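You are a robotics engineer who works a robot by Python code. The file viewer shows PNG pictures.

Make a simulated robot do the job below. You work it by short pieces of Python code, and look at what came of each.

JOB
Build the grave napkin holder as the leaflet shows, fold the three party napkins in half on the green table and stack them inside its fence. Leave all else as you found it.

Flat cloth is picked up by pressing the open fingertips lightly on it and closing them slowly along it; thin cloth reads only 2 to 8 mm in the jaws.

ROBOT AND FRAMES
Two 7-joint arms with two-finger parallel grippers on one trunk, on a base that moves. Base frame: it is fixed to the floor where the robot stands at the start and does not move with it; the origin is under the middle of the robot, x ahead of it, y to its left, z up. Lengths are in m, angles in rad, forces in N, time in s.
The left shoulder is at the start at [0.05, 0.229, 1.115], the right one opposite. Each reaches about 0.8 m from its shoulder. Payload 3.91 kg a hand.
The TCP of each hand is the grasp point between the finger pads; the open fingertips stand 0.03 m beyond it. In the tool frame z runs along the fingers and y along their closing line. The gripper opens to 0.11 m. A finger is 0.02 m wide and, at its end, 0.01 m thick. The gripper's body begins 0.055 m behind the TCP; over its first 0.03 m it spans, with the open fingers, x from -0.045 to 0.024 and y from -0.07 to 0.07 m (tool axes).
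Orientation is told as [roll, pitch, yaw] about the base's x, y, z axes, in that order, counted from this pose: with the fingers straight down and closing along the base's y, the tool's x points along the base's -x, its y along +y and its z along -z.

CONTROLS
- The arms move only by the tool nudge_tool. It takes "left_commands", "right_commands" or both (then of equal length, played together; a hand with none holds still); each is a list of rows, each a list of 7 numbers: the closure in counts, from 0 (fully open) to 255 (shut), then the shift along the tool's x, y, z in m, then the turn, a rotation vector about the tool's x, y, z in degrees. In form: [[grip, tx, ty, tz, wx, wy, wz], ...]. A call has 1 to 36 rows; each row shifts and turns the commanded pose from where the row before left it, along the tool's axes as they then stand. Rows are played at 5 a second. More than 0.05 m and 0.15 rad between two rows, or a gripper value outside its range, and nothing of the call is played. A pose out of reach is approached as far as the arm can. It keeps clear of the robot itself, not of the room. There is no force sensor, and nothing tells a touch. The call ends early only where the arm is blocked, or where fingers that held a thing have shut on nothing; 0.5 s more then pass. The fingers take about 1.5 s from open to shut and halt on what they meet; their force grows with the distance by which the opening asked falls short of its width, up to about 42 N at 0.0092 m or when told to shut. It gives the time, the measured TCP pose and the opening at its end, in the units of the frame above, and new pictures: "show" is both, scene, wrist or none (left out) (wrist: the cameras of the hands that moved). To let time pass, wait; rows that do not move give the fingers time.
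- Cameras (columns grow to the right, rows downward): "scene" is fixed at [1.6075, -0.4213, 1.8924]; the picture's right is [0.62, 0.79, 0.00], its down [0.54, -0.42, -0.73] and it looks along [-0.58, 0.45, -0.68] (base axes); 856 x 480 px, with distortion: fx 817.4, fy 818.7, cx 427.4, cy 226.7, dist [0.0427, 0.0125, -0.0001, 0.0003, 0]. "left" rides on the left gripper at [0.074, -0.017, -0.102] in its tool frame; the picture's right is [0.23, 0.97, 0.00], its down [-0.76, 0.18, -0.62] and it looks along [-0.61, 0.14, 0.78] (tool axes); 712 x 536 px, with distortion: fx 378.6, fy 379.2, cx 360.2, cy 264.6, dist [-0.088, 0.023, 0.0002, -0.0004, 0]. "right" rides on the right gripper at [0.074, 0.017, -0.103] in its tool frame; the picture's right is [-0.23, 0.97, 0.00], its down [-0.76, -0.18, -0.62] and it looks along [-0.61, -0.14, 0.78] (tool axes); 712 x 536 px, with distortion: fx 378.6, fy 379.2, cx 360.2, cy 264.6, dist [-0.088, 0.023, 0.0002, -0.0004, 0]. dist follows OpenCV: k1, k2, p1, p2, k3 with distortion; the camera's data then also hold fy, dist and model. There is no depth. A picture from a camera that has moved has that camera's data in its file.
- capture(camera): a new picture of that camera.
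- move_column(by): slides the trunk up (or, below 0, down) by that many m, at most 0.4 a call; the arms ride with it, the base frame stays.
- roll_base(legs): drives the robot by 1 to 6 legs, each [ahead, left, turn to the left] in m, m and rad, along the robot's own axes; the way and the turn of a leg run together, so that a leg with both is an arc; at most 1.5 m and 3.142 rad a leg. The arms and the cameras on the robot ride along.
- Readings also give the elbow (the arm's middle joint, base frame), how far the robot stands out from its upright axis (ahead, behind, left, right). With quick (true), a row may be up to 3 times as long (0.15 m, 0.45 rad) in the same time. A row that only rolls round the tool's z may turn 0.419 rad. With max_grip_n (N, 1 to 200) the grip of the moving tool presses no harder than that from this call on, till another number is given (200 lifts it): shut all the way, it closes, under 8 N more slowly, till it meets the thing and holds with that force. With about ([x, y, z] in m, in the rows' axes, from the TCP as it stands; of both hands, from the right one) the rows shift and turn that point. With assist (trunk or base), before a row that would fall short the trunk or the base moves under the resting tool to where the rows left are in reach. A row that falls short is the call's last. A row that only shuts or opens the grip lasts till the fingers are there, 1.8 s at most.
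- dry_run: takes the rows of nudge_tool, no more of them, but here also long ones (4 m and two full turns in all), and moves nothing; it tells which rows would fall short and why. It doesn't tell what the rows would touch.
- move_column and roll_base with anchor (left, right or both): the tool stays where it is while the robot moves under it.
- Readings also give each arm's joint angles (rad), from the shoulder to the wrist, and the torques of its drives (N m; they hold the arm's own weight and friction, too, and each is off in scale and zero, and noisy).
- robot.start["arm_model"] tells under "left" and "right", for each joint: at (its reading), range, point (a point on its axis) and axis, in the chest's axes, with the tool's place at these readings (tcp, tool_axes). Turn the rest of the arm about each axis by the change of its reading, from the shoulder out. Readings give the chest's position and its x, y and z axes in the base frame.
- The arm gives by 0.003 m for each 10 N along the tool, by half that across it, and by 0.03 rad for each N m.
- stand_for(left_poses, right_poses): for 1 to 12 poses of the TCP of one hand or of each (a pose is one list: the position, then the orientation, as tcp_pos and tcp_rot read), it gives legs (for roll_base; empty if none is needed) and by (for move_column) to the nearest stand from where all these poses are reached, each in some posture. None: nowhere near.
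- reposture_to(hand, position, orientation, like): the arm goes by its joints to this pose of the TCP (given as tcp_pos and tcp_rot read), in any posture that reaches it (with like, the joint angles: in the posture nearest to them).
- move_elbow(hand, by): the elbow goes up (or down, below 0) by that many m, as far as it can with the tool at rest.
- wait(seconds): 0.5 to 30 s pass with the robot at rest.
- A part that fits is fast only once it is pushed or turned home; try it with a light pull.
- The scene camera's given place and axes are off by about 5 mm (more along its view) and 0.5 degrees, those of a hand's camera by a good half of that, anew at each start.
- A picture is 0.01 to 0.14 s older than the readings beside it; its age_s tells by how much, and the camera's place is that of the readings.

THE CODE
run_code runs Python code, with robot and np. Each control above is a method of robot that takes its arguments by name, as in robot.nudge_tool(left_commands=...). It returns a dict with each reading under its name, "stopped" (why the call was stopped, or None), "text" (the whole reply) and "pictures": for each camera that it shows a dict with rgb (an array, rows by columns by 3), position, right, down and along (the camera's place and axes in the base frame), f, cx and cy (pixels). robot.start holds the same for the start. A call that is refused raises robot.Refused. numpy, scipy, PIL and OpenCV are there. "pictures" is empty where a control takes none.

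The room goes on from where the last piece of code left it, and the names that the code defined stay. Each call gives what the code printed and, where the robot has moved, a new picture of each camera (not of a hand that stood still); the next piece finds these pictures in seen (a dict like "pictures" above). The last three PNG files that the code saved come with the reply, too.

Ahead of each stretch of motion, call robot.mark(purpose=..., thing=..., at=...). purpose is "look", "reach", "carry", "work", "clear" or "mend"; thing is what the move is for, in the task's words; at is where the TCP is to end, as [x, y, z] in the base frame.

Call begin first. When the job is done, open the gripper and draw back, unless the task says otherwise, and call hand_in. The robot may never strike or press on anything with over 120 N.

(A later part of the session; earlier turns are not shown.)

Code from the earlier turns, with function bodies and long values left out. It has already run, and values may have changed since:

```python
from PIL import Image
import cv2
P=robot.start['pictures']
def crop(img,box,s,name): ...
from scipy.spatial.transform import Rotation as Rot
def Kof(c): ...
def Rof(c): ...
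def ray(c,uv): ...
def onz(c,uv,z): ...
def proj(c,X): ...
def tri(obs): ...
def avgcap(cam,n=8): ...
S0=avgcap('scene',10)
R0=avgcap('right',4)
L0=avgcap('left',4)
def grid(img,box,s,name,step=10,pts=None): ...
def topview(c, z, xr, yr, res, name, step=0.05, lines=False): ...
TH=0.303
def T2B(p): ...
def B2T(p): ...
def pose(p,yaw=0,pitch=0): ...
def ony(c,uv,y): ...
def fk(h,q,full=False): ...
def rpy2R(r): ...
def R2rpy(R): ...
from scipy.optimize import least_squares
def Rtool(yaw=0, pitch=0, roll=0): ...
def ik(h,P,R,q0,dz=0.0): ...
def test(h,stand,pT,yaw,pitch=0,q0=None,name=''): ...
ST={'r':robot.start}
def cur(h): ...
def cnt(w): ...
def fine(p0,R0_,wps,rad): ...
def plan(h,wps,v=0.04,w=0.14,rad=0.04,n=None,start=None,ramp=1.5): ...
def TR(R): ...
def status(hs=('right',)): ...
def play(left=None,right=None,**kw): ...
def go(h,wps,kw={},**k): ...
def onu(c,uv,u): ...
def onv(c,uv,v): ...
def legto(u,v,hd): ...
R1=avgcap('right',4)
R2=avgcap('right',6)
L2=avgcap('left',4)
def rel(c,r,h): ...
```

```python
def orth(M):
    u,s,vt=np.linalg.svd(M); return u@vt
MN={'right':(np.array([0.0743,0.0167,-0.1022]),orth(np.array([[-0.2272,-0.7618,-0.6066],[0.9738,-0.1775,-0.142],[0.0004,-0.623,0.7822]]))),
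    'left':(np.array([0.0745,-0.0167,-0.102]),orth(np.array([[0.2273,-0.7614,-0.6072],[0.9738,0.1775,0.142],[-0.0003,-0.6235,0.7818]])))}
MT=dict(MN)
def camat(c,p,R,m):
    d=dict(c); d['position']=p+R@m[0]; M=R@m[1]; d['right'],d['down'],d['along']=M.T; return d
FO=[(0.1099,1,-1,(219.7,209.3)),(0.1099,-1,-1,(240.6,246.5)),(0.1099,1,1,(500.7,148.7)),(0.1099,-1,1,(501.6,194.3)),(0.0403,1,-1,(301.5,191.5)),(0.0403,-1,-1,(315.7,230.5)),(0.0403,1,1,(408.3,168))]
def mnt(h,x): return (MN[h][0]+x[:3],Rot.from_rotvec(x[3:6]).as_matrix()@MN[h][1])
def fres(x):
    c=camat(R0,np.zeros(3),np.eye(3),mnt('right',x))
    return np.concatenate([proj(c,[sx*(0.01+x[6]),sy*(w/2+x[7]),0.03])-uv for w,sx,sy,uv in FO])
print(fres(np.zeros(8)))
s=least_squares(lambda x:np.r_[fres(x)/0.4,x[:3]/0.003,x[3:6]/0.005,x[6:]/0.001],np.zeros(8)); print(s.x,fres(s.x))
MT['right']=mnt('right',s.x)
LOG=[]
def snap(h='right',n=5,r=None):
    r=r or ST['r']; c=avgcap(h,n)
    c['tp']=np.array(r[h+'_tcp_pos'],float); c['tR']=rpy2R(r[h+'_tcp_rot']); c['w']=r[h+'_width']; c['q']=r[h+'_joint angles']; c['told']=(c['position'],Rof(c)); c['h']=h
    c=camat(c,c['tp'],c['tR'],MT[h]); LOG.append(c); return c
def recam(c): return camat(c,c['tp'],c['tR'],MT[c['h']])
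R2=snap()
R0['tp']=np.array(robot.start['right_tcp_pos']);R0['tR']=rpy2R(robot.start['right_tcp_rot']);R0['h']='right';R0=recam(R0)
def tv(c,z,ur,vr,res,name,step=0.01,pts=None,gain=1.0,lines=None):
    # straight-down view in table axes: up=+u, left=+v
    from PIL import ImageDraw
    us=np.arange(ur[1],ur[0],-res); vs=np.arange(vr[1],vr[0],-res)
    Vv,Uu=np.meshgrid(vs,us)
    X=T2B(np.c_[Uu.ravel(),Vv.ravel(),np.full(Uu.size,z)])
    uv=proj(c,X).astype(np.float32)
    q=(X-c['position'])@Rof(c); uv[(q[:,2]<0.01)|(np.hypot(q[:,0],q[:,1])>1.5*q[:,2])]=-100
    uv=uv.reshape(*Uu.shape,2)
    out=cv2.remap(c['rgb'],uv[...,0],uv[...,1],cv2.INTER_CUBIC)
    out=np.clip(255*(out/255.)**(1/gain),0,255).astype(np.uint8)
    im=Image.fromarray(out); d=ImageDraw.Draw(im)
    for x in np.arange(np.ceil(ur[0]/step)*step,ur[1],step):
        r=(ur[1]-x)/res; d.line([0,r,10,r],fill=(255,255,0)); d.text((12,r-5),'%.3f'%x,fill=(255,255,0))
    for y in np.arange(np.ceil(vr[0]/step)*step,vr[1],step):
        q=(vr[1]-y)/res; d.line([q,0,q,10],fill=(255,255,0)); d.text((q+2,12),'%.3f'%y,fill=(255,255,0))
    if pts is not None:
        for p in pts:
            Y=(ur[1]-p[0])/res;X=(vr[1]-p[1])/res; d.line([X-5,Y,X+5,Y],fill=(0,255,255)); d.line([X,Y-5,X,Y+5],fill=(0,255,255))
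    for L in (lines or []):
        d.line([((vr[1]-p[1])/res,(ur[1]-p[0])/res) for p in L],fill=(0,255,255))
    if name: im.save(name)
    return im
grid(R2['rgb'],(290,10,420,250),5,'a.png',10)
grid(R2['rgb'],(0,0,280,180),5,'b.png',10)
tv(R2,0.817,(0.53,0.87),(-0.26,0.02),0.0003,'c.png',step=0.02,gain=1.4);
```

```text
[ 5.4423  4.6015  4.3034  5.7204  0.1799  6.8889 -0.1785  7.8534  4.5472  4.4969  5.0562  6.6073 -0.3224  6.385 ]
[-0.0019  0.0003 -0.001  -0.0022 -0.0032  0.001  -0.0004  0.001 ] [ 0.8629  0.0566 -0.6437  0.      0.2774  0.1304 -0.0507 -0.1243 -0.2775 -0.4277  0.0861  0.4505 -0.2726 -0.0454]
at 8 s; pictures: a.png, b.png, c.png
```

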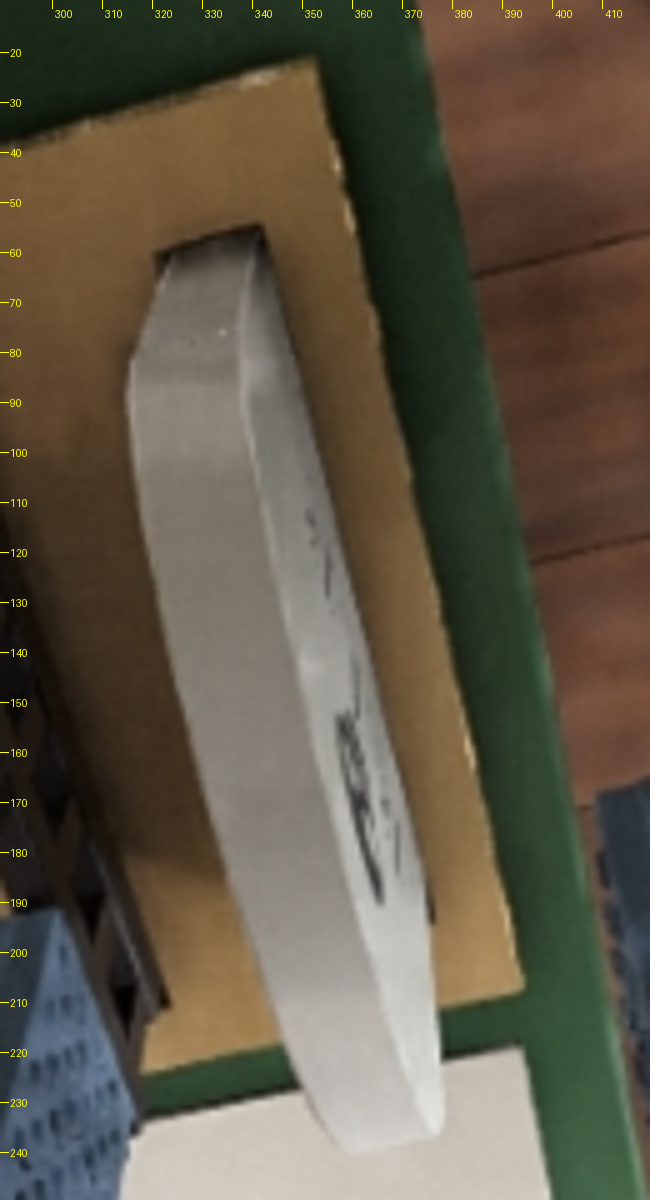

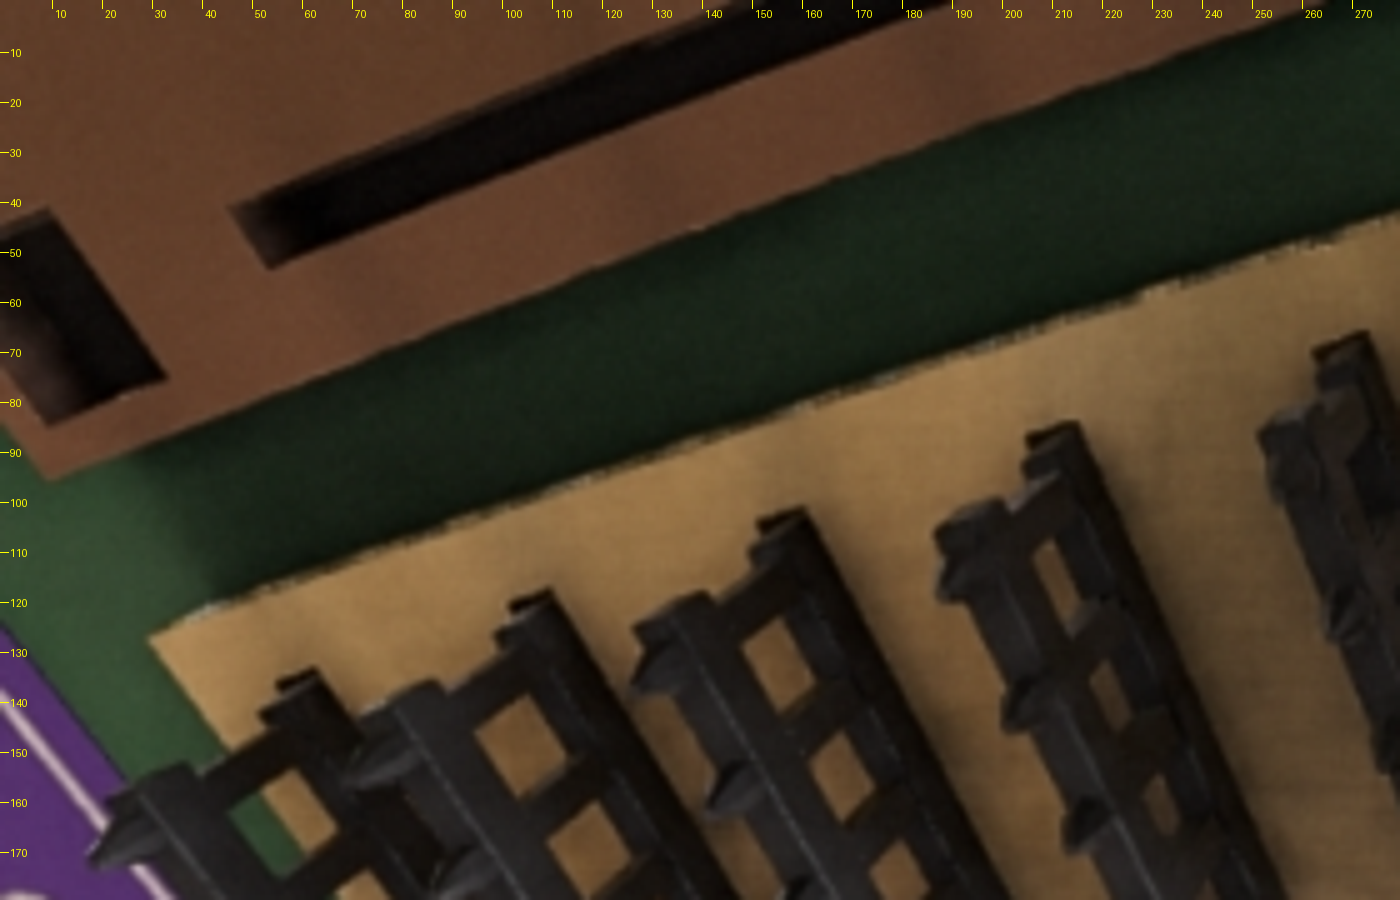

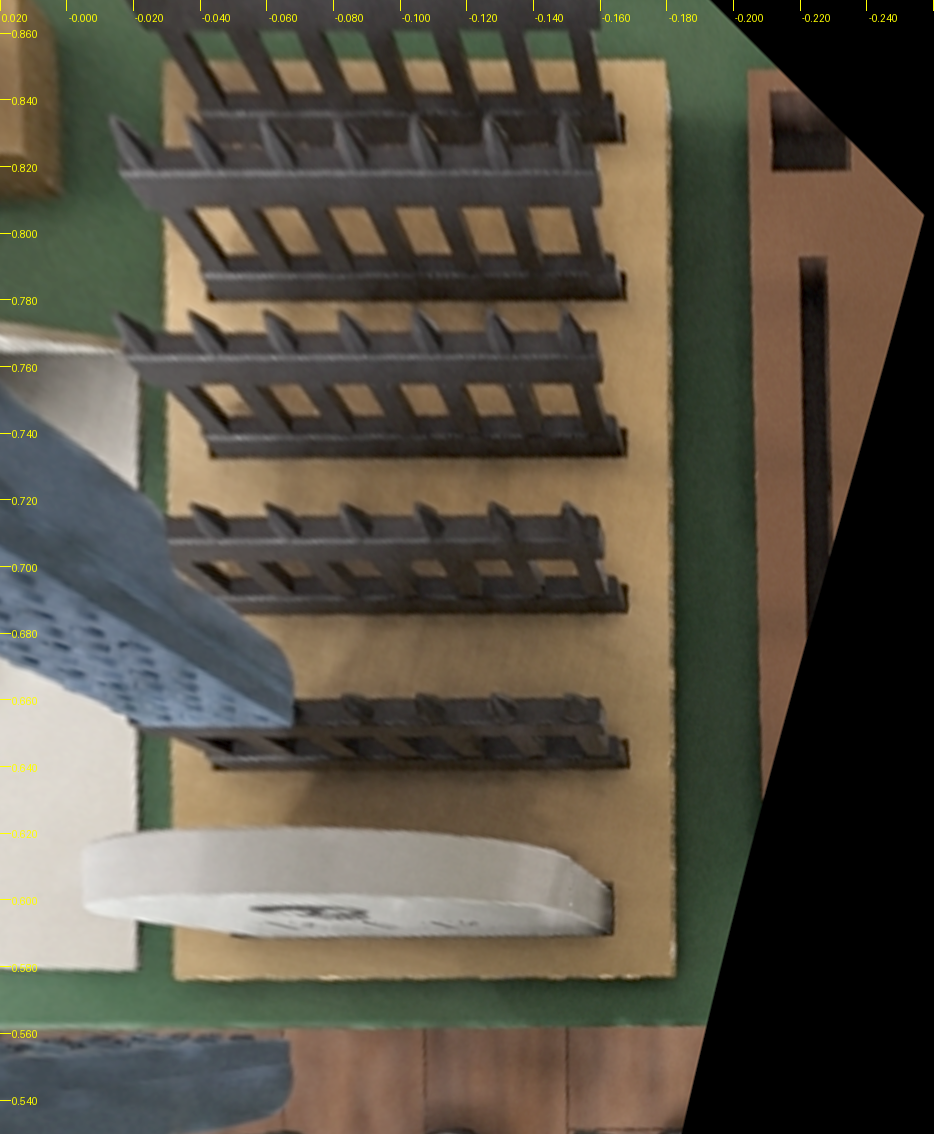

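```python
for a,b,s_ in [((416,236),(353,21),(262.5,270)),((573,162.5),(394.5,207),None),((437.5,237.5),(342,54.3),(274.5,266)),((588,146.5),(394,218.5),(323.5,223.5))]:
    X,e=tri([(R0,a),(R2,b)]); print(B2T(X),e)
for z in (0.817,0.822,0.826):
    print(z,[B2T(onz(R2,p,z))[:2] for p in [(342,54.3),(320.3,60),(376.5,194.5),(353,21),(394.5,207),(29,127)]])
# stone faces: shoulder corners
print('cam',B2T(R2['position']))
for uv in [(337.5,85),(315,86),(378.5,235),(357,240)]:
    print([onv(R2,uv,v) for v in ((-0.161,) if uv[1]<100 else (-0.053,))])
```

```text
[ 0.5769 -0.1818  0.8174] [0.0005, 0.0005]
[ 0.5764 -0.032   0.8166] [0.0004, 0.0004]
[ 0.5893 -0.164   0.8174] [0.0002, 0.0002]
[ 0.5795 -0.0108  0.8   ] [0.0004, 0.0004]
0.817 [array([ 0.5894, -0.1638]), array([ 0.6054, -0.1639]), array([ 0.5893, -0.0488]), array([ 0.5767, -0.1822]), array([ 0.5762, -0.0328]), array([ 0.8517, -0.1795])]
0.822 [array([ 0.589 , -0.1645]), array([ 0.6047, -0.1646]), array([ 0.5888, -0.0515]), array([ 0.5765, -0.1826]), array([ 0.576 , -0.0357]), array([ 0.8469, -0.18  ])]
0.826 [array([ 0.5886, -0.1651]), array([ 0.6041, -0.1652]), array([ 0.5885, -0.0536]), array([ 0.5763, -0.183 ]), array([ 0.5758, -0.0381]), array([ 0.843 , -0.1803])]
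cam [ 0.5651 -0.2066  1.1133]
[array([ 0.5893, -0.161 ,  0.8958])]
[array([ 0.6033, -0.161 ,  0.8836])]
[array([ 0.5891, -0.053 ,  0.8859])]
[array([ 0.6052, -0.053 ,  0.8868])]
at 8 s; pictures: none, as the robot has not moved
```

```python
Y90=np.pi/2
def W(p,yaw=0,g=None,pitch=0,roll=0): return (T2B(p),Rtool(yaw,pitch,roll),g)
robot.mark(purpose='reach',thing='headstone',at=list(T2B([0.597,-0.1063,0.892])))
go('right',[W((0.597,-0.1063,0.965),Y90+0.004),W((0.597,-0.1063,0.892),Y90+0.004)],v=0.025,rad=0.015); status()
R3=snap()
grid(R3['rgb'],(230,0,500,340),3.5,'a.png',10)
tv(R3,0.817,(0.55,0.75),(-0.2,-0.02),0.0002,'b.png',gain=1.4);
```

```text
right T [ 0.597  -0.1067  0.8922] rpy [-0.004  0.     1.571] w 0.0403 elb [ 0.617 -0.4    1.144] q [1.236, 0.649, -1.845, 2.267, 1.049, -1.395, 0.131] tq [10.94, -0.59, 7.23, 0.77, 0.25, -0.12, -0.19]
t 9.3 chest [0.3253 0.0009 1.2344] hd -0.002 stopped None
at 9 s; pictures: scene, right, a.png, b.png
```

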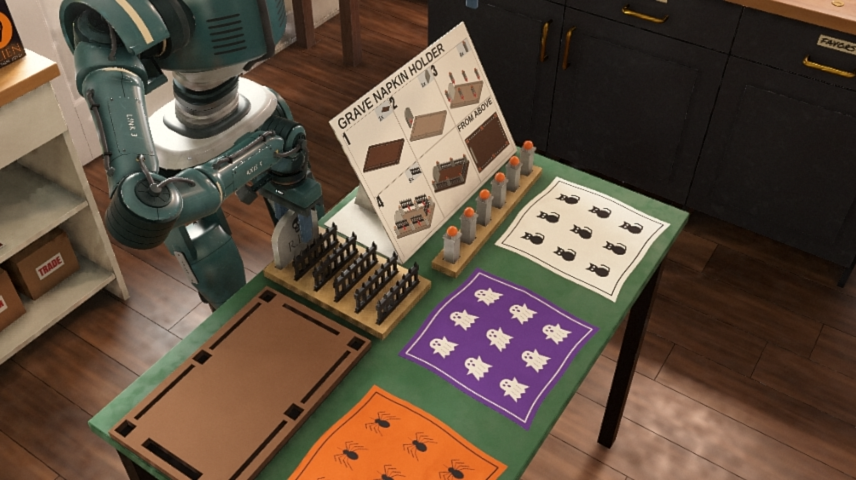

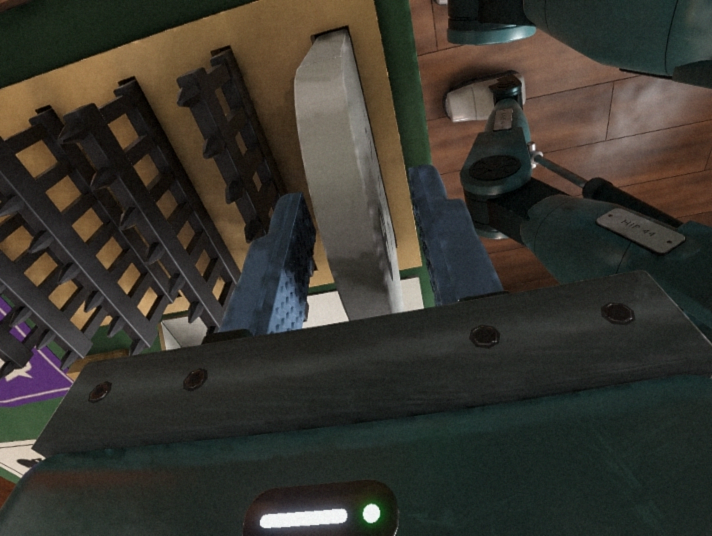

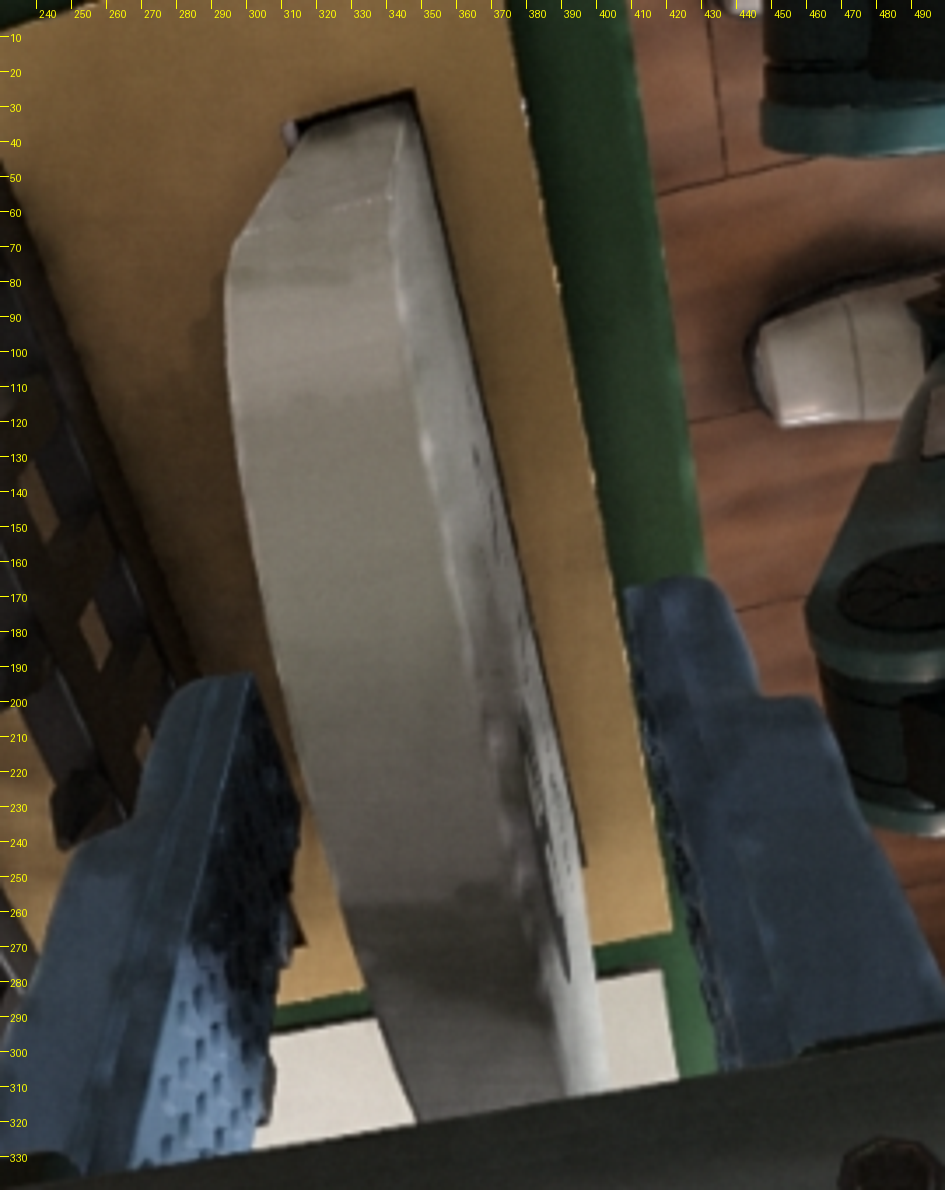

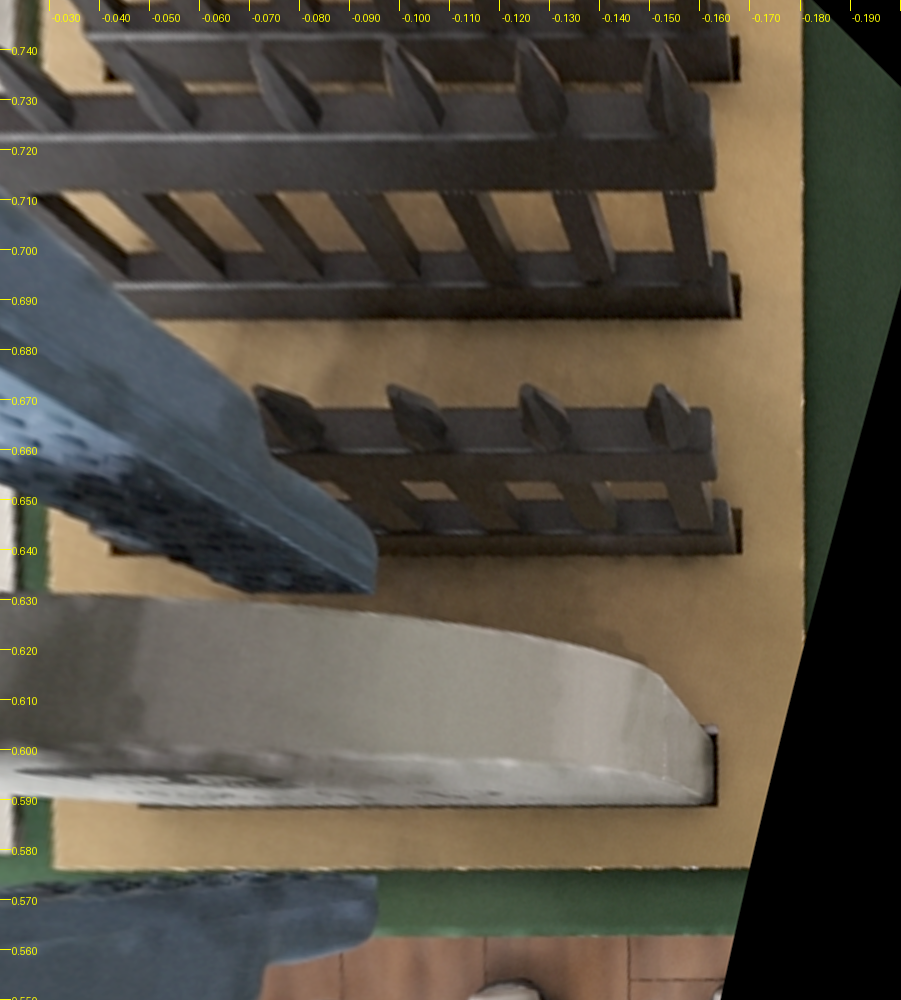

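```python
play(right=[[255,0,0,0,0,0,0]]); status()
R4=snap()
grid(R4['rgb'],(270,0,430,130),7,'a.png',10)
grid(S0['rgb'],(100,335,230,480),8,'b.png',10)
grid(S0['rgb'],(190,280,380,480),6,'c.png',10)
```

```text
right T [ 0.5969 -0.1067  0.892 ] rpy [-0.004 -0.002  1.571] w 0.0139 elb [ 0.617 -0.4    1.144] q [1.236, 0.649, -1.845, 2.267, 1.049, -1.395, 0.129] tq [11.48, -0.61, 7.59, 1.08, 0.28, -0.2, -0.22]
t 10.1 chest [0.3253 0.001  1.2344] hd -0.002 stopped None
at 10 s; pictures: scene, right, a.png, b.png, c.png
```

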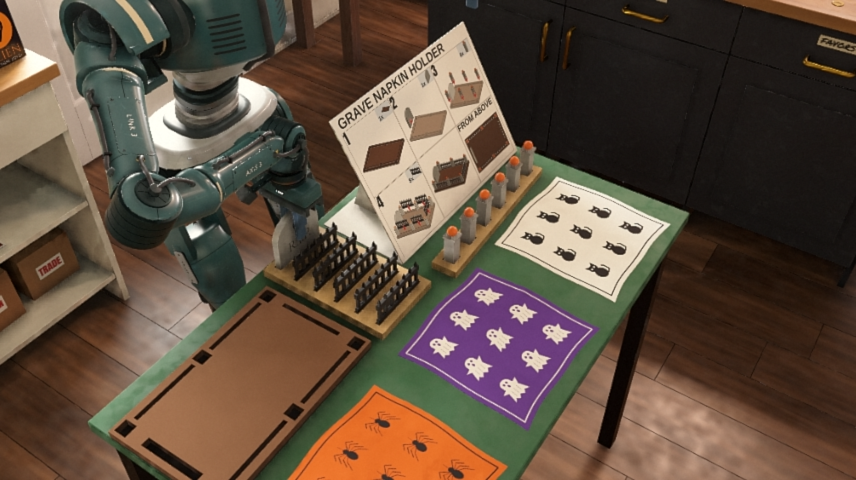

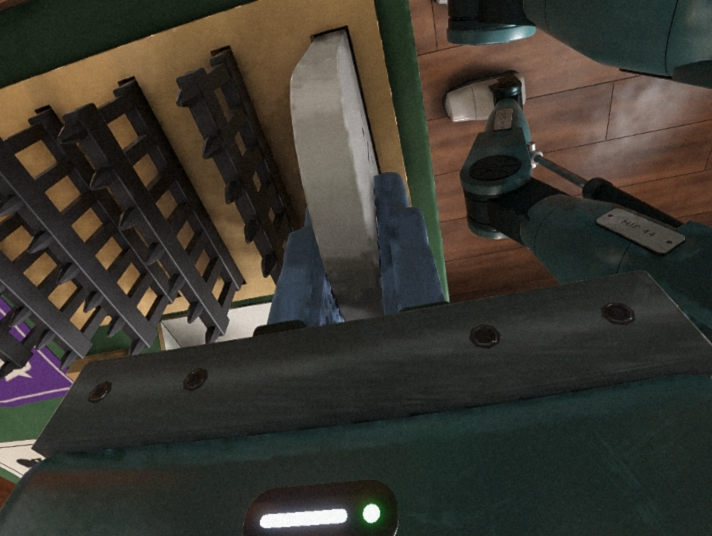

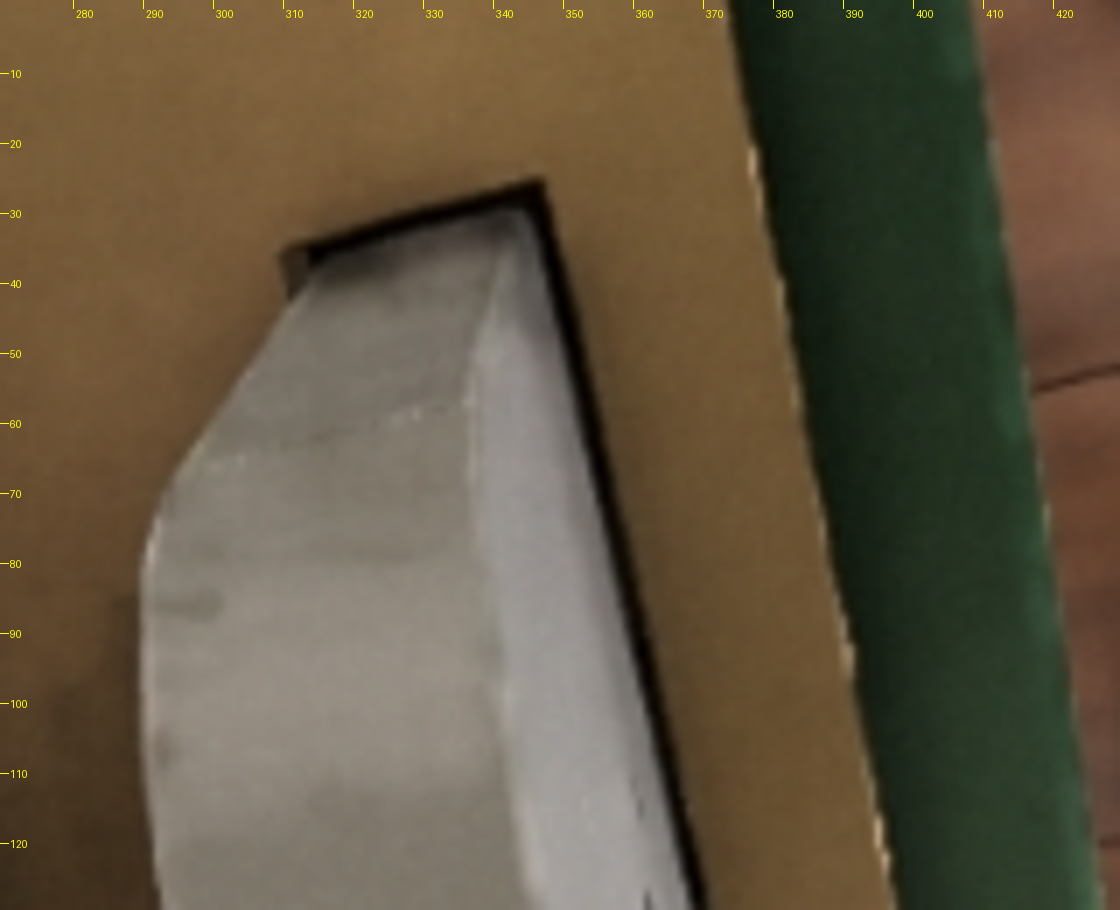

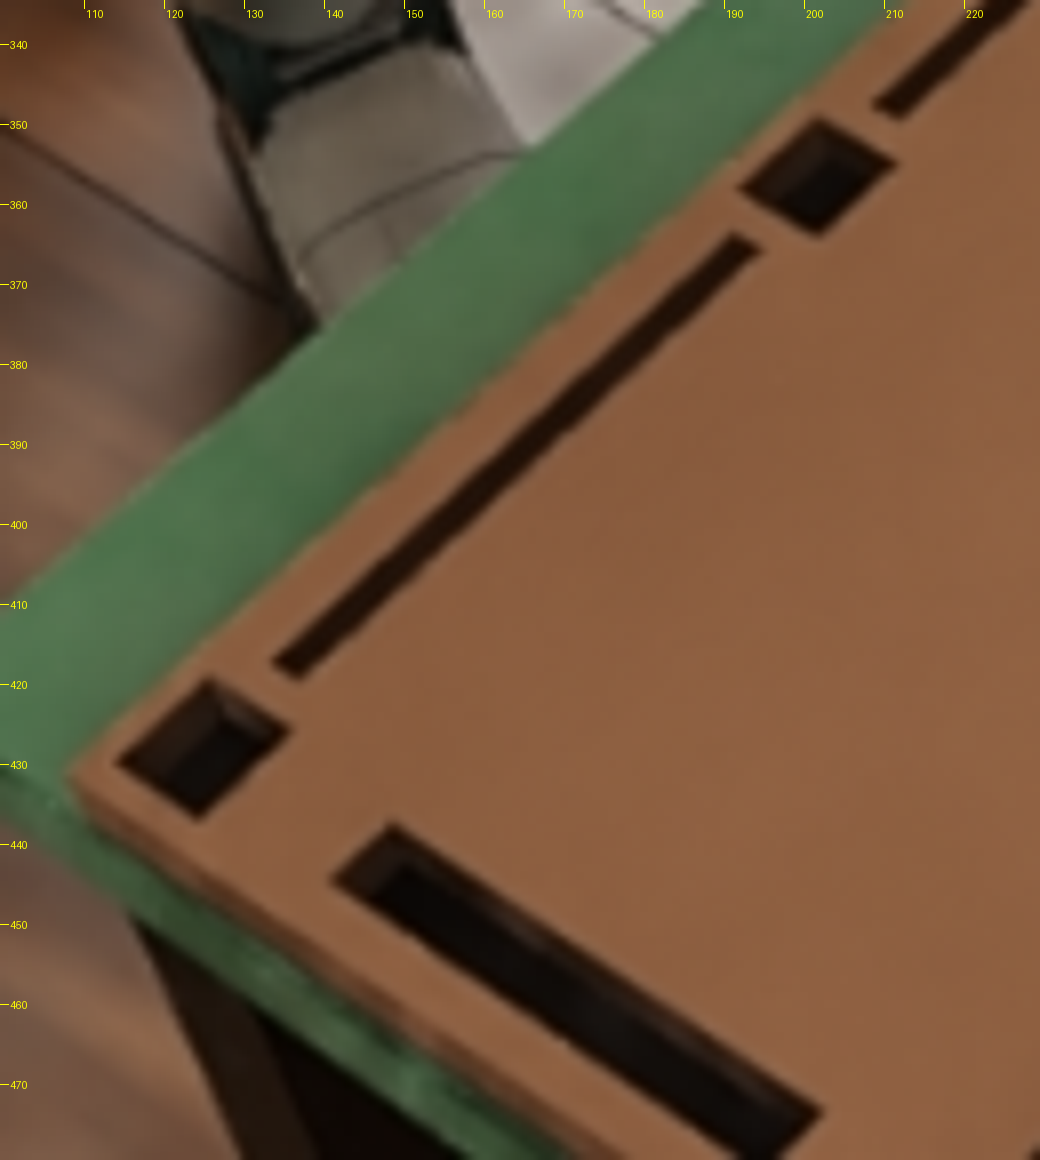

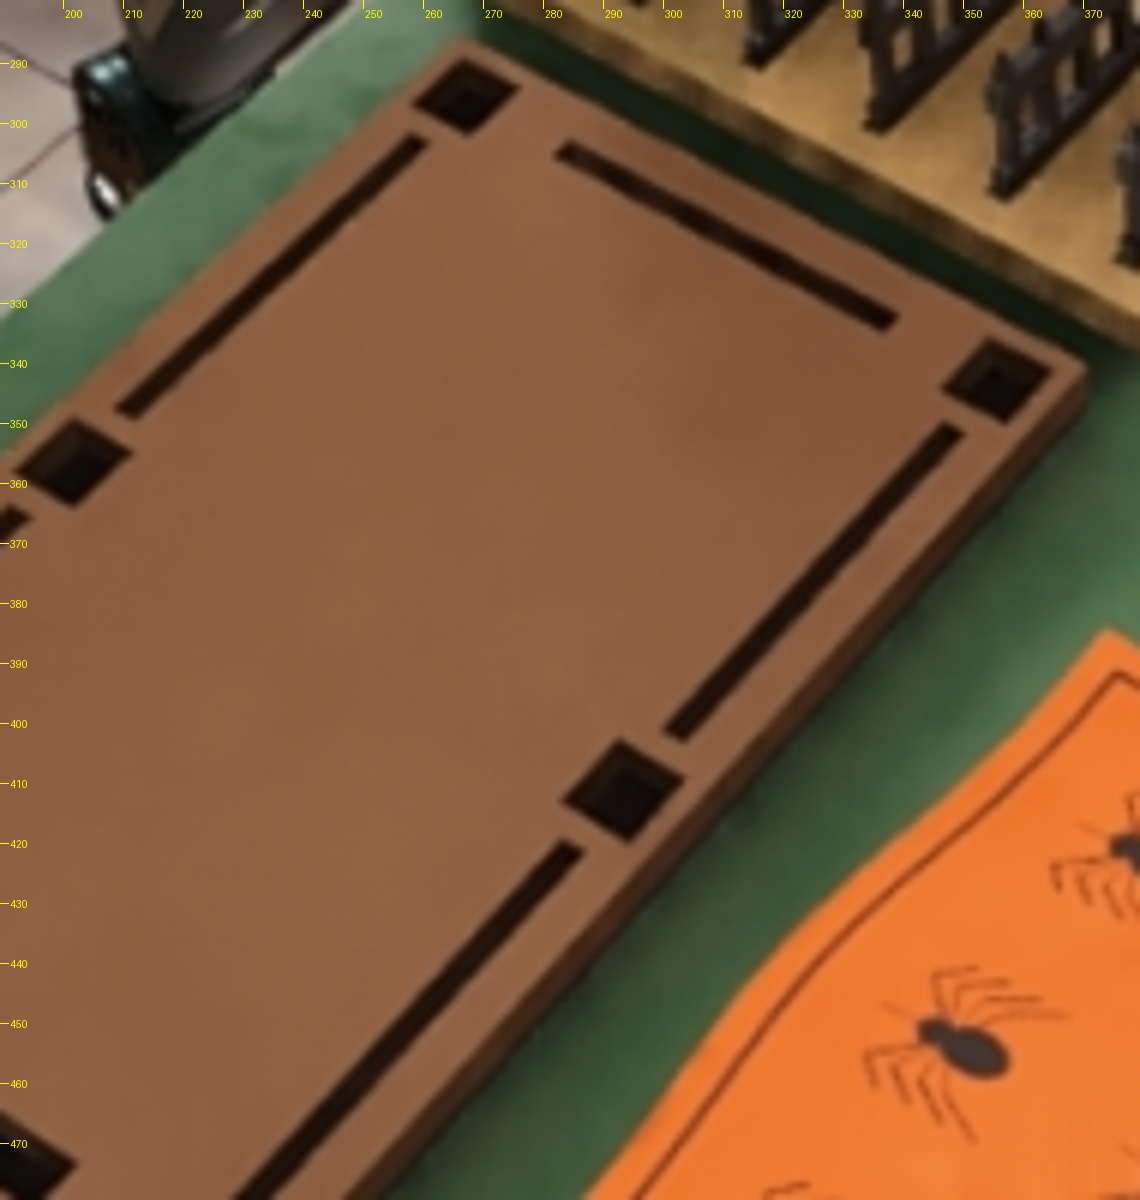

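```python
pairs=[]
def addp(c,uv,z,s): pairs.append((onz(c,uv,z),s))
addp(R2,(353,21),0.818,(262.5,270)); addp(R2,(29,127),0.818,(382,334)); pairs.append((T2B([0.851,-0.0295,0.818]),(430.5,281)))
addp(R2,(394,218.5),0.801,(323.5,223.5))
for a,b in [((404,281),(266.8,288.8)),((412.5,294),(276,294.2)),((393,301.5),(267.2,302)),((384,290),(258.2,296.5))]: addp(R0,a,0.818,b)
for a,b in [((9.5,84.5),(365,341.3)),((33,75.3),(354.5,335.6)),((9.2,41),(346.2,343.8)),((53.5,53.5),(339.3,332.2)),((45.3,41),(336.2,335))]: addp(R2,a,0.818,b)
def scam(x,c=None):
    d=dict(S0 if c is None else c); d['position']=P['scene']['position']+x[:3]; M=Rot.from_rotvec(x[3:6]).as_matrix()@orth(Rof(P['scene'])); d['right'],d['down'],d['along']=M.T; return d
def sres(x): return np.concatenate([proj(scam(x),X)-uv for X,uv in pairs])
s=least_squares(lambda x:np.r_[sres(x)/0.8,x[:3]/0.007,x[3:]/0.008],np.zeros(6)); SX=s.x; print(SX,sres(SX))
SC=scam(SX)
HQ={'nl':[(266.8,288.8),(276,294.2),(267.2,302),(258.2,296.5)],'fl':[(354.5,335.6),(365,341.3),(357,350.2),(346.2,343.8)],
'nm':[(201.8,349),(211.8,355),(201.8,364.2),(191.5,358)],'fm':[(292.8,402.6),(303.7,409.4),(294,420),(283,413)],'nr':[(125.6,419),(136,425.8),(124.2,437),(113.8,429.8)],
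'end':[(284,302.6),(339.3,332.2),(336.2,335),(281.6,305.3)],'snl':[(258,301.4),(261,303.4),(211.8,349.5),(208.3,347.4)],'snr':[(191.2,363.4),(194.8,365.7),(136.8,419.6),(133.3,417.2)],
'sfl':[(347,349.4),(350.3,351.5),(303.3,403.5),(299.8,401.2)],'stone':[(148.6,437.2),(202.4,473.5),(140.6,444.3)]}
for k,q in HQ.items():
    X=B2T(onz(SC,q,0.818)); print(k,X.mean(0)[:2],np.linalg.norm(X-np.roll(X,-1,0),axis=1), X[:,:2].ravel() if k=='stone' else '')
```

```text
[ 0.0144 -0.0003  0.0068  0.0093 -0.0028 -0.0001] [-0.99   -2.3427 -0.6592 -1.3463  0.5535 -0.5376 -0.005   0.2592  0.3472  0.3264 -0.0328  0.1018 -0.5211  0.0928 -0.1186  0.899   0.6213  0.5968  0.2217
  0.3524 -0.2344  1.1457  0.4687 -0.0122  0.496   0.3884]
nl [ 0.6323 -0.2275] [0.0224 0.0228 0.0221 0.0225] 
fl [ 0.8285 -0.2219] [0.0223 0.0227 0.0234 0.022 ] 
nm [ 0.638  -0.3901] [0.0228 0.0228 0.0232 0.0229] 
fm [ 0.8336 -0.3846] [0.0224 0.0232 0.0226 0.0232] 
nr [ 0.6431 -0.5524] [0.0226 0.0231 0.0229 0.0228] 
end [ 0.7301 -0.2253] [0.1228 0.0078 0.1215 0.0072] 
snl [ 0.6349 -0.309 ] [0.0076 0.1225 0.008  0.1231] 
snr [ 0.6404 -0.4712] [0.0083 0.1226 0.0078 0.1227] 
sfl [ 0.8311 -0.3033] [0.0073 0.1233 0.0074 0.1234] 
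stone [ 0.7222 -0.5474] [0.1113 0.113  0.015 ] [ 0.6852 -0.5433  0.7965 -0.5405  0.685  -0.5583]
at 10 s; pictures: none, as the robot has not moved
```

```python
PY=0.031
robot.mark(purpose='carry',thing='headstone',at=list(T2B([0.741,-0.549,0.892])))
wps=[W((0.597,-0.1067,0.93),Y90+0.002),W((0.60,-0.17,0.965),Y90-0.05),W((0.735,-0.53,0.965),PY+0.05),W((0.741,-0.549,0.928),PY)]
wps=[W((0.597,-0.1067,0.965),Y90+0.002),W((0.61,-0.2,0.965),Y90-0.15),W((0.741,-0.549,0.965),PY),W((0.741,-0.549,0.928),PY)]
rows=plan('right',wps,rad=0.035,ramp=2.5); print(len(rows),robot.dry_run(right_commands=rows)['text'])
play(right=rows); status()
R5=snap()
grid(R5['rgb'],(230,0,500,340),3.5,'a.png',10)
tv(R5,0.818,(0.6,0.9),(-0.65,-0.35),0.0003,'b.png',gain=1.3,step=0.02);
```

```text
18 every row is in reach
right T [ 0.7432 -0.5482  0.929 ] rpy [0.    0.002 0.034] w 0.0139 elb [ 0.459 -0.526  1.214] q [1.34, 1.351, -1.665, 1.347, 1.593, -1.25, -0.04] tq [12.19, 1.9, 9.41, -1.57, 0.33, -0.25, -0.25]
t 14.2 chest [0.3252 0.0011 1.2355] hd -0.002 stopped None
at 14 s; pictures: scene, right, a.png, b.png
```

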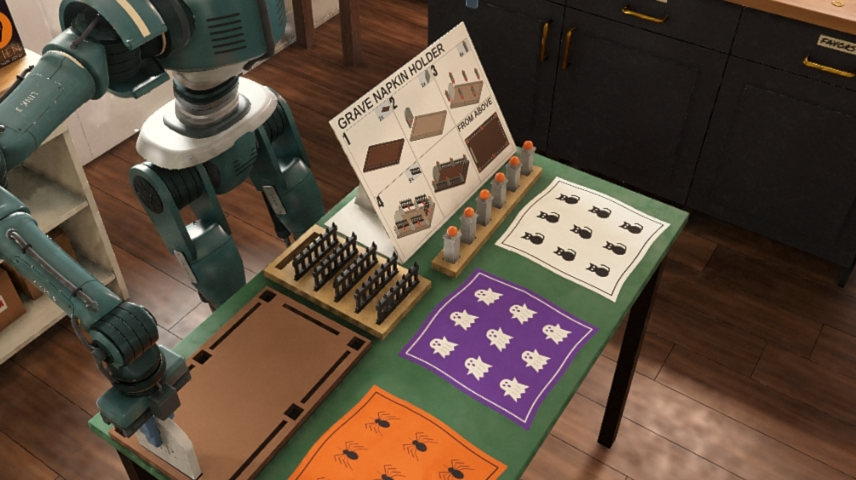

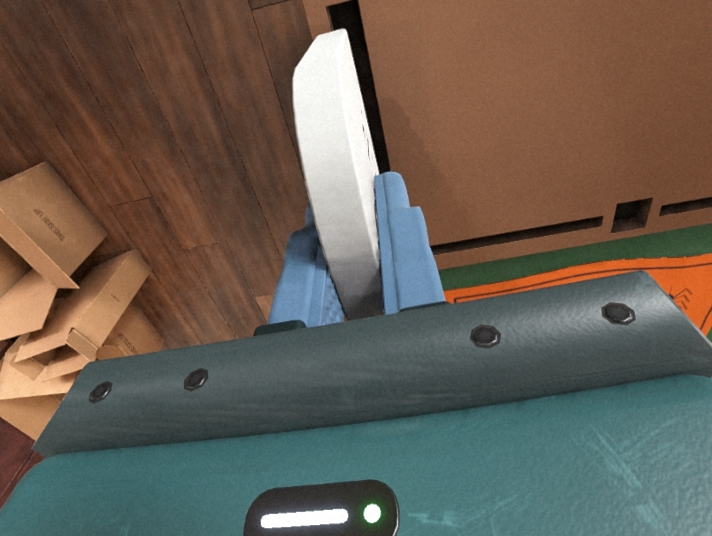

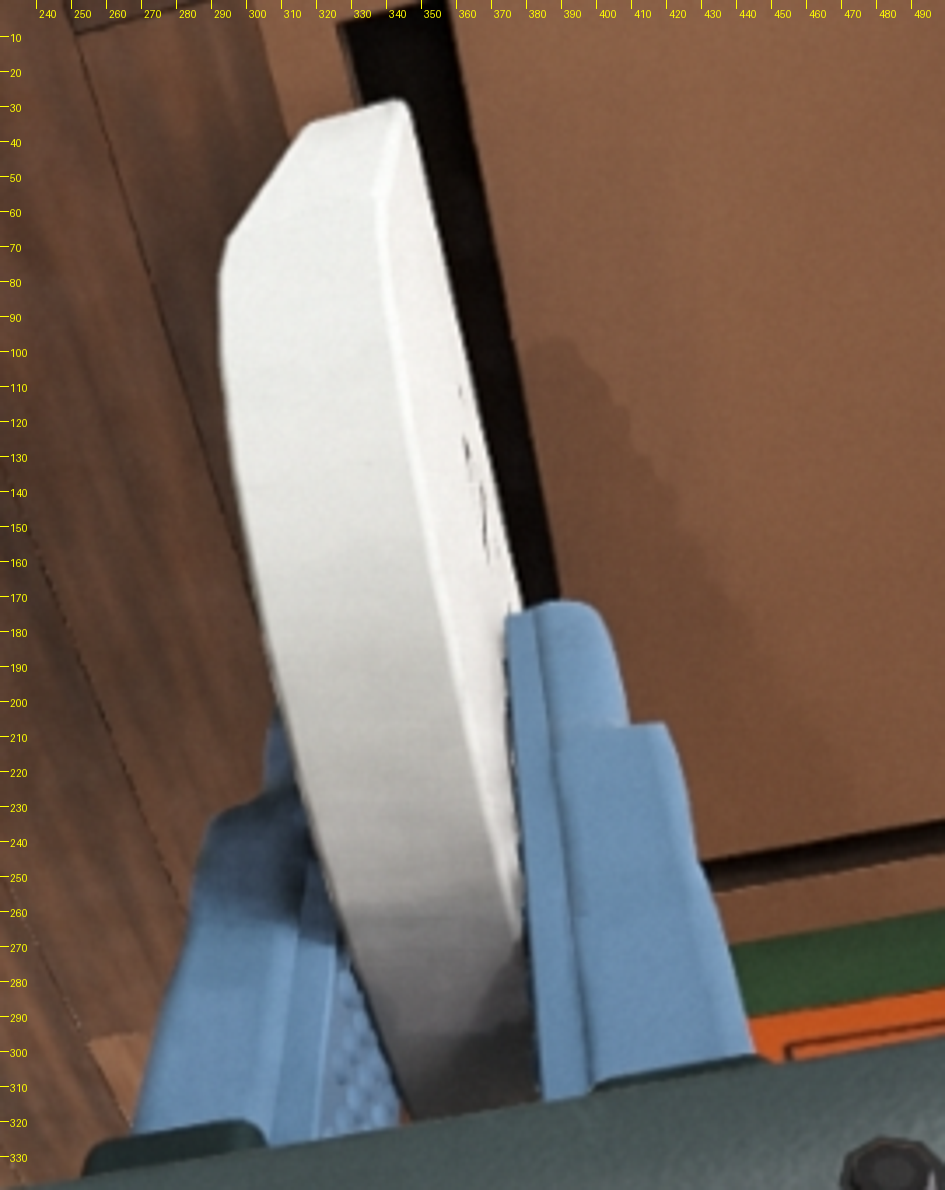

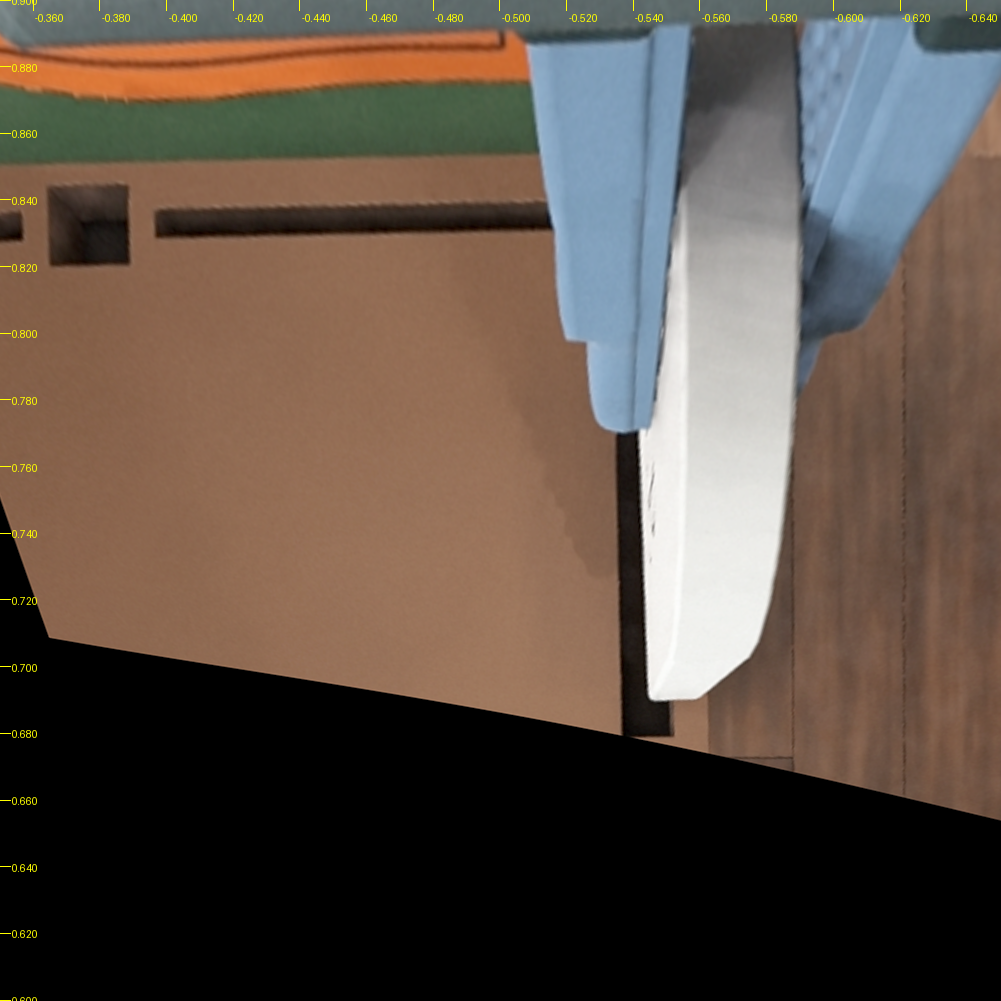

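```python
from scipy.ndimage import map_coordinates, gaussian_filter
DIM=dict(A=0.0985,B=0.1635,H=0.0233,SL=0.1237,SW=0.0082,TL=0.1128,TW=0.0153)
def rects(D):
    A,B,H=D['A'],D['B'],D['H']; r={}
    for sa,na in((-1,'n'),(1,'f')):
        for sb,nb in((-1,'r'),(0,'m'),(1,'l')): r[na+nb]=(sa*A,sb*B,H,H)
        for sb,nb in((-1,'r'),(1,'l')): r['s'+na+nb]=(sa*A,sb*B/2,D['SW'],D['SL'])
    r['end']=(0,B,D['SL'],D['SW']); r['stone']=(0,-B,D['TL'],D['TW'])
    return r
def pl2B(x,ab):
    ab=np.atleast_2d(ab); R=Rot.from_euler('xyz',[x[4],x[5],x[3]]).as_matrix()
    if ab.shape[1]==2: ab=np.c_[ab,np.zeros(len(ab))]
    return T2B(ab@R.T+x[:3])
def samples(D,skip=()):
    pts=[];nr=[];ids=[]
    for k,(a,b,la,lb) in rects(D).items():
        if k in skip: continue
        for ax in (0,1):
            L=(lb,la)[ax]; n=25 if L>0.05 else (7 if L>0.012 else 3)
            for sg in(-1,1):
                for t in np.linspace(-.5,.5,n)*(1-0.0045/L):
                    pts.append((a+sg*la/2,b+t*lb) if ax==0 else (a+t*la,b+sg*lb/2)); nr.append((sg,0) if ax==0 else (0,sg)); ids.append(k)
    return np.array(pts),np.array(nr,float),np.array(ids)
def findedges(c,x,D,rng,skip=(),mask=None):
    pts,nr,ids=samples(D,skip)
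    uv=proj(c,pl2B(x,pts)); tg=proj(c,pl2B(x,pts+0.001*nr[:,::-1]))-uv; no=proj(c,pl2B(x,pts+0.001*nr))-uv
    q=(pl2B(x,pts)-c['position'])@Rof(c)
    n=np.c_[-tg[:,1],tg[:,0]]; n/=np.linalg.norm(n,axis=1)[:,None]; n*=np.sign((n*no).sum(1))[:,None]
    img=gaussian_filter(c['rgb'].astype(float),(0.6,0.6,0)); H_,W_=img.shape[:2]
    ss=np.arange(-rng-2,rng+4.01,0.25); out=[]
    for i in range(len(pts)):
        if q[i,2]<0.02 or np.hypot(*q[i,:2])>1.4*q[i,2] or not(2<uv[i,0]<W_-3 and 2<uv[i,1]<H_-3): continue
        if mask is not None and mask(uv[i]): continue
        pp=uv[i]+ss[:,None]*n[i]
        col=np.stack([map_coordinates(img[...,k],[pp[:,1],pp[:,0]],order=1,mode='nearest') for k in range(3)],1)
        g=np.gradient(col[:,0])*4; best=None
        for j in range(8,len(ss)-16):
            if g[j]>=g[j-1] and g[j]>g[j+1] and g[j]>2.5:
                o=col[j+10]; ins=col[j-7]
                if o[0]>45 and 1.2<o[0]/(o[1]+1)<1.95 and 1.1<o[1]/(o[2]+1)<1.9 and ins[0]<0.88*o[0] and ins[2]<=ins[0]+6 and abs(col[j+15,0]-o[0])<0.1*o[0]:
                    sc_=g[j]*np.exp(-(ss[j]/(rng*1.0))**2)
                    if best is None or sc_>best[0]: best=(sc_,ss[j]+0.25*0.5*(g[j-1]-g[j+1])/(g[j-1]-2*g[j]+g[j+1]-1e-9))
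        if best: out.append((i,uv[i]+best[1]*n[i],n[i]))
    return np.array([o[0] for o in out]),np.array([o[1] for o in out]),np.array([o[2] for o in out])
def fitplate(c,x0,D=None,skip=(),mask=None,rngs=(8,4,2),sig=(0.01,0.01,0.004,0.02,0.008,0.008),name=None,box=None,s=2):
    D=D or DIM; x=np.array(x0,float); x0=x.copy(); pts,_,ids=samples(D,skip)
    for rng in rngs:
        I,E,N=findedges(c,x,D,rng,skip,mask)
        f=lambda x:((proj(c,pl2B(x,pts[I]))-E)*N).sum(1)
        x=least_squares(lambda x:np.r_[f(x),0.7*(x-x0)/np.array(sig)],x,loss='soft_l1',f_scale=0.4,x_scale=sig).x
    r=f(x); print('plate',x,'n',len(I),'mad %.2f'%np.median(abs(r)),{k:int((ids[I]==k).sum()) for k in dict.fromkeys(ids[I])})
    if name: overlay(c,[np.vstack([np.linspace(p,q,8) for p,q in zip(C,np.roll(C,-1,0))]) for C in [pl2B(x,[(a-la/2,b-lb/2),(a+la/2,b-lb/2),(a+la/2,b+lb/2),(a-la/2,b+lb/2)]) for a,b,la,lb in rects(D).values()]],name,box,s,E)
    return x,(I,E,N)
def overlay(c,polys,name,box=None,s=2,E=None,gain=1.0):
    from PIL import ImageDraw
    box=box or (0,0,712,360); x0,y0,x1,y1=box
    im=Image.fromarray(np.clip(255*(c['rgb']/255.)**(1/gain),0,255).astype(np.uint8)).crop(box); im=im.resize((int(im.width*s),int(im.height*s)),Image.BICUBIC); d=ImageDraw.Draw(im)
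    for Pp in polys:
        q=(Pp-c['position'])@Rof(c)
        if (q[:,2]<0.02).any() or (np.hypot(q[:,0],q[:,1])>1.6*q[:,2]).any(): continue
        uv=(proj(c,Pp)-[x0,y0]+.5)*s; d.line([tuple(p) for p in uv],fill=(0,255,255))
    if E is not None:
        for p in (E-[x0,y0]+.5)*s: d.ellipse([p[0]-1,p[1]-1,p[0]+1,p[1]+1],fill=(255,255,0))
    im.save(name)
xs,es=fitplate(SC,[0.7361,-0.3873,0.818,0.031,0,0],rngs=(3,2,1.5),name='a.png',box=(90,270,390,480),s=4)
x5,e5=fitplate(R5,[0.7345,-0.381,0.82,0.019,0,0],name='b.png')
```

```text
plate [ 0.7301 -0.3832  0.8089  0.0307  0.0017  0.0032] n 407 mad 0.08 {np.str_('nr'): 21, np.str_('nm'): 18, np.str_('nl'): 11, np.str_('snr'): 54, np.str_('snl'): 53, np.str_('fm'): 21, np.str_('fl'): 13, np.str_('sfr'): 50, np.str_('sfl'): 53, np.str_('end'): 56, np.str_('stone'): 57}
plate [ 0.7326 -0.3794  0.8184  0.0166 -0.0052 -0.0156] n 119 mad 0.28 {np.str_('fm'): 28, np.str_('sfr'): 50, np.str_('sfl'): 16, np.str_('stone'): 25}
at 14 s; pictures: a.png, b.png
```

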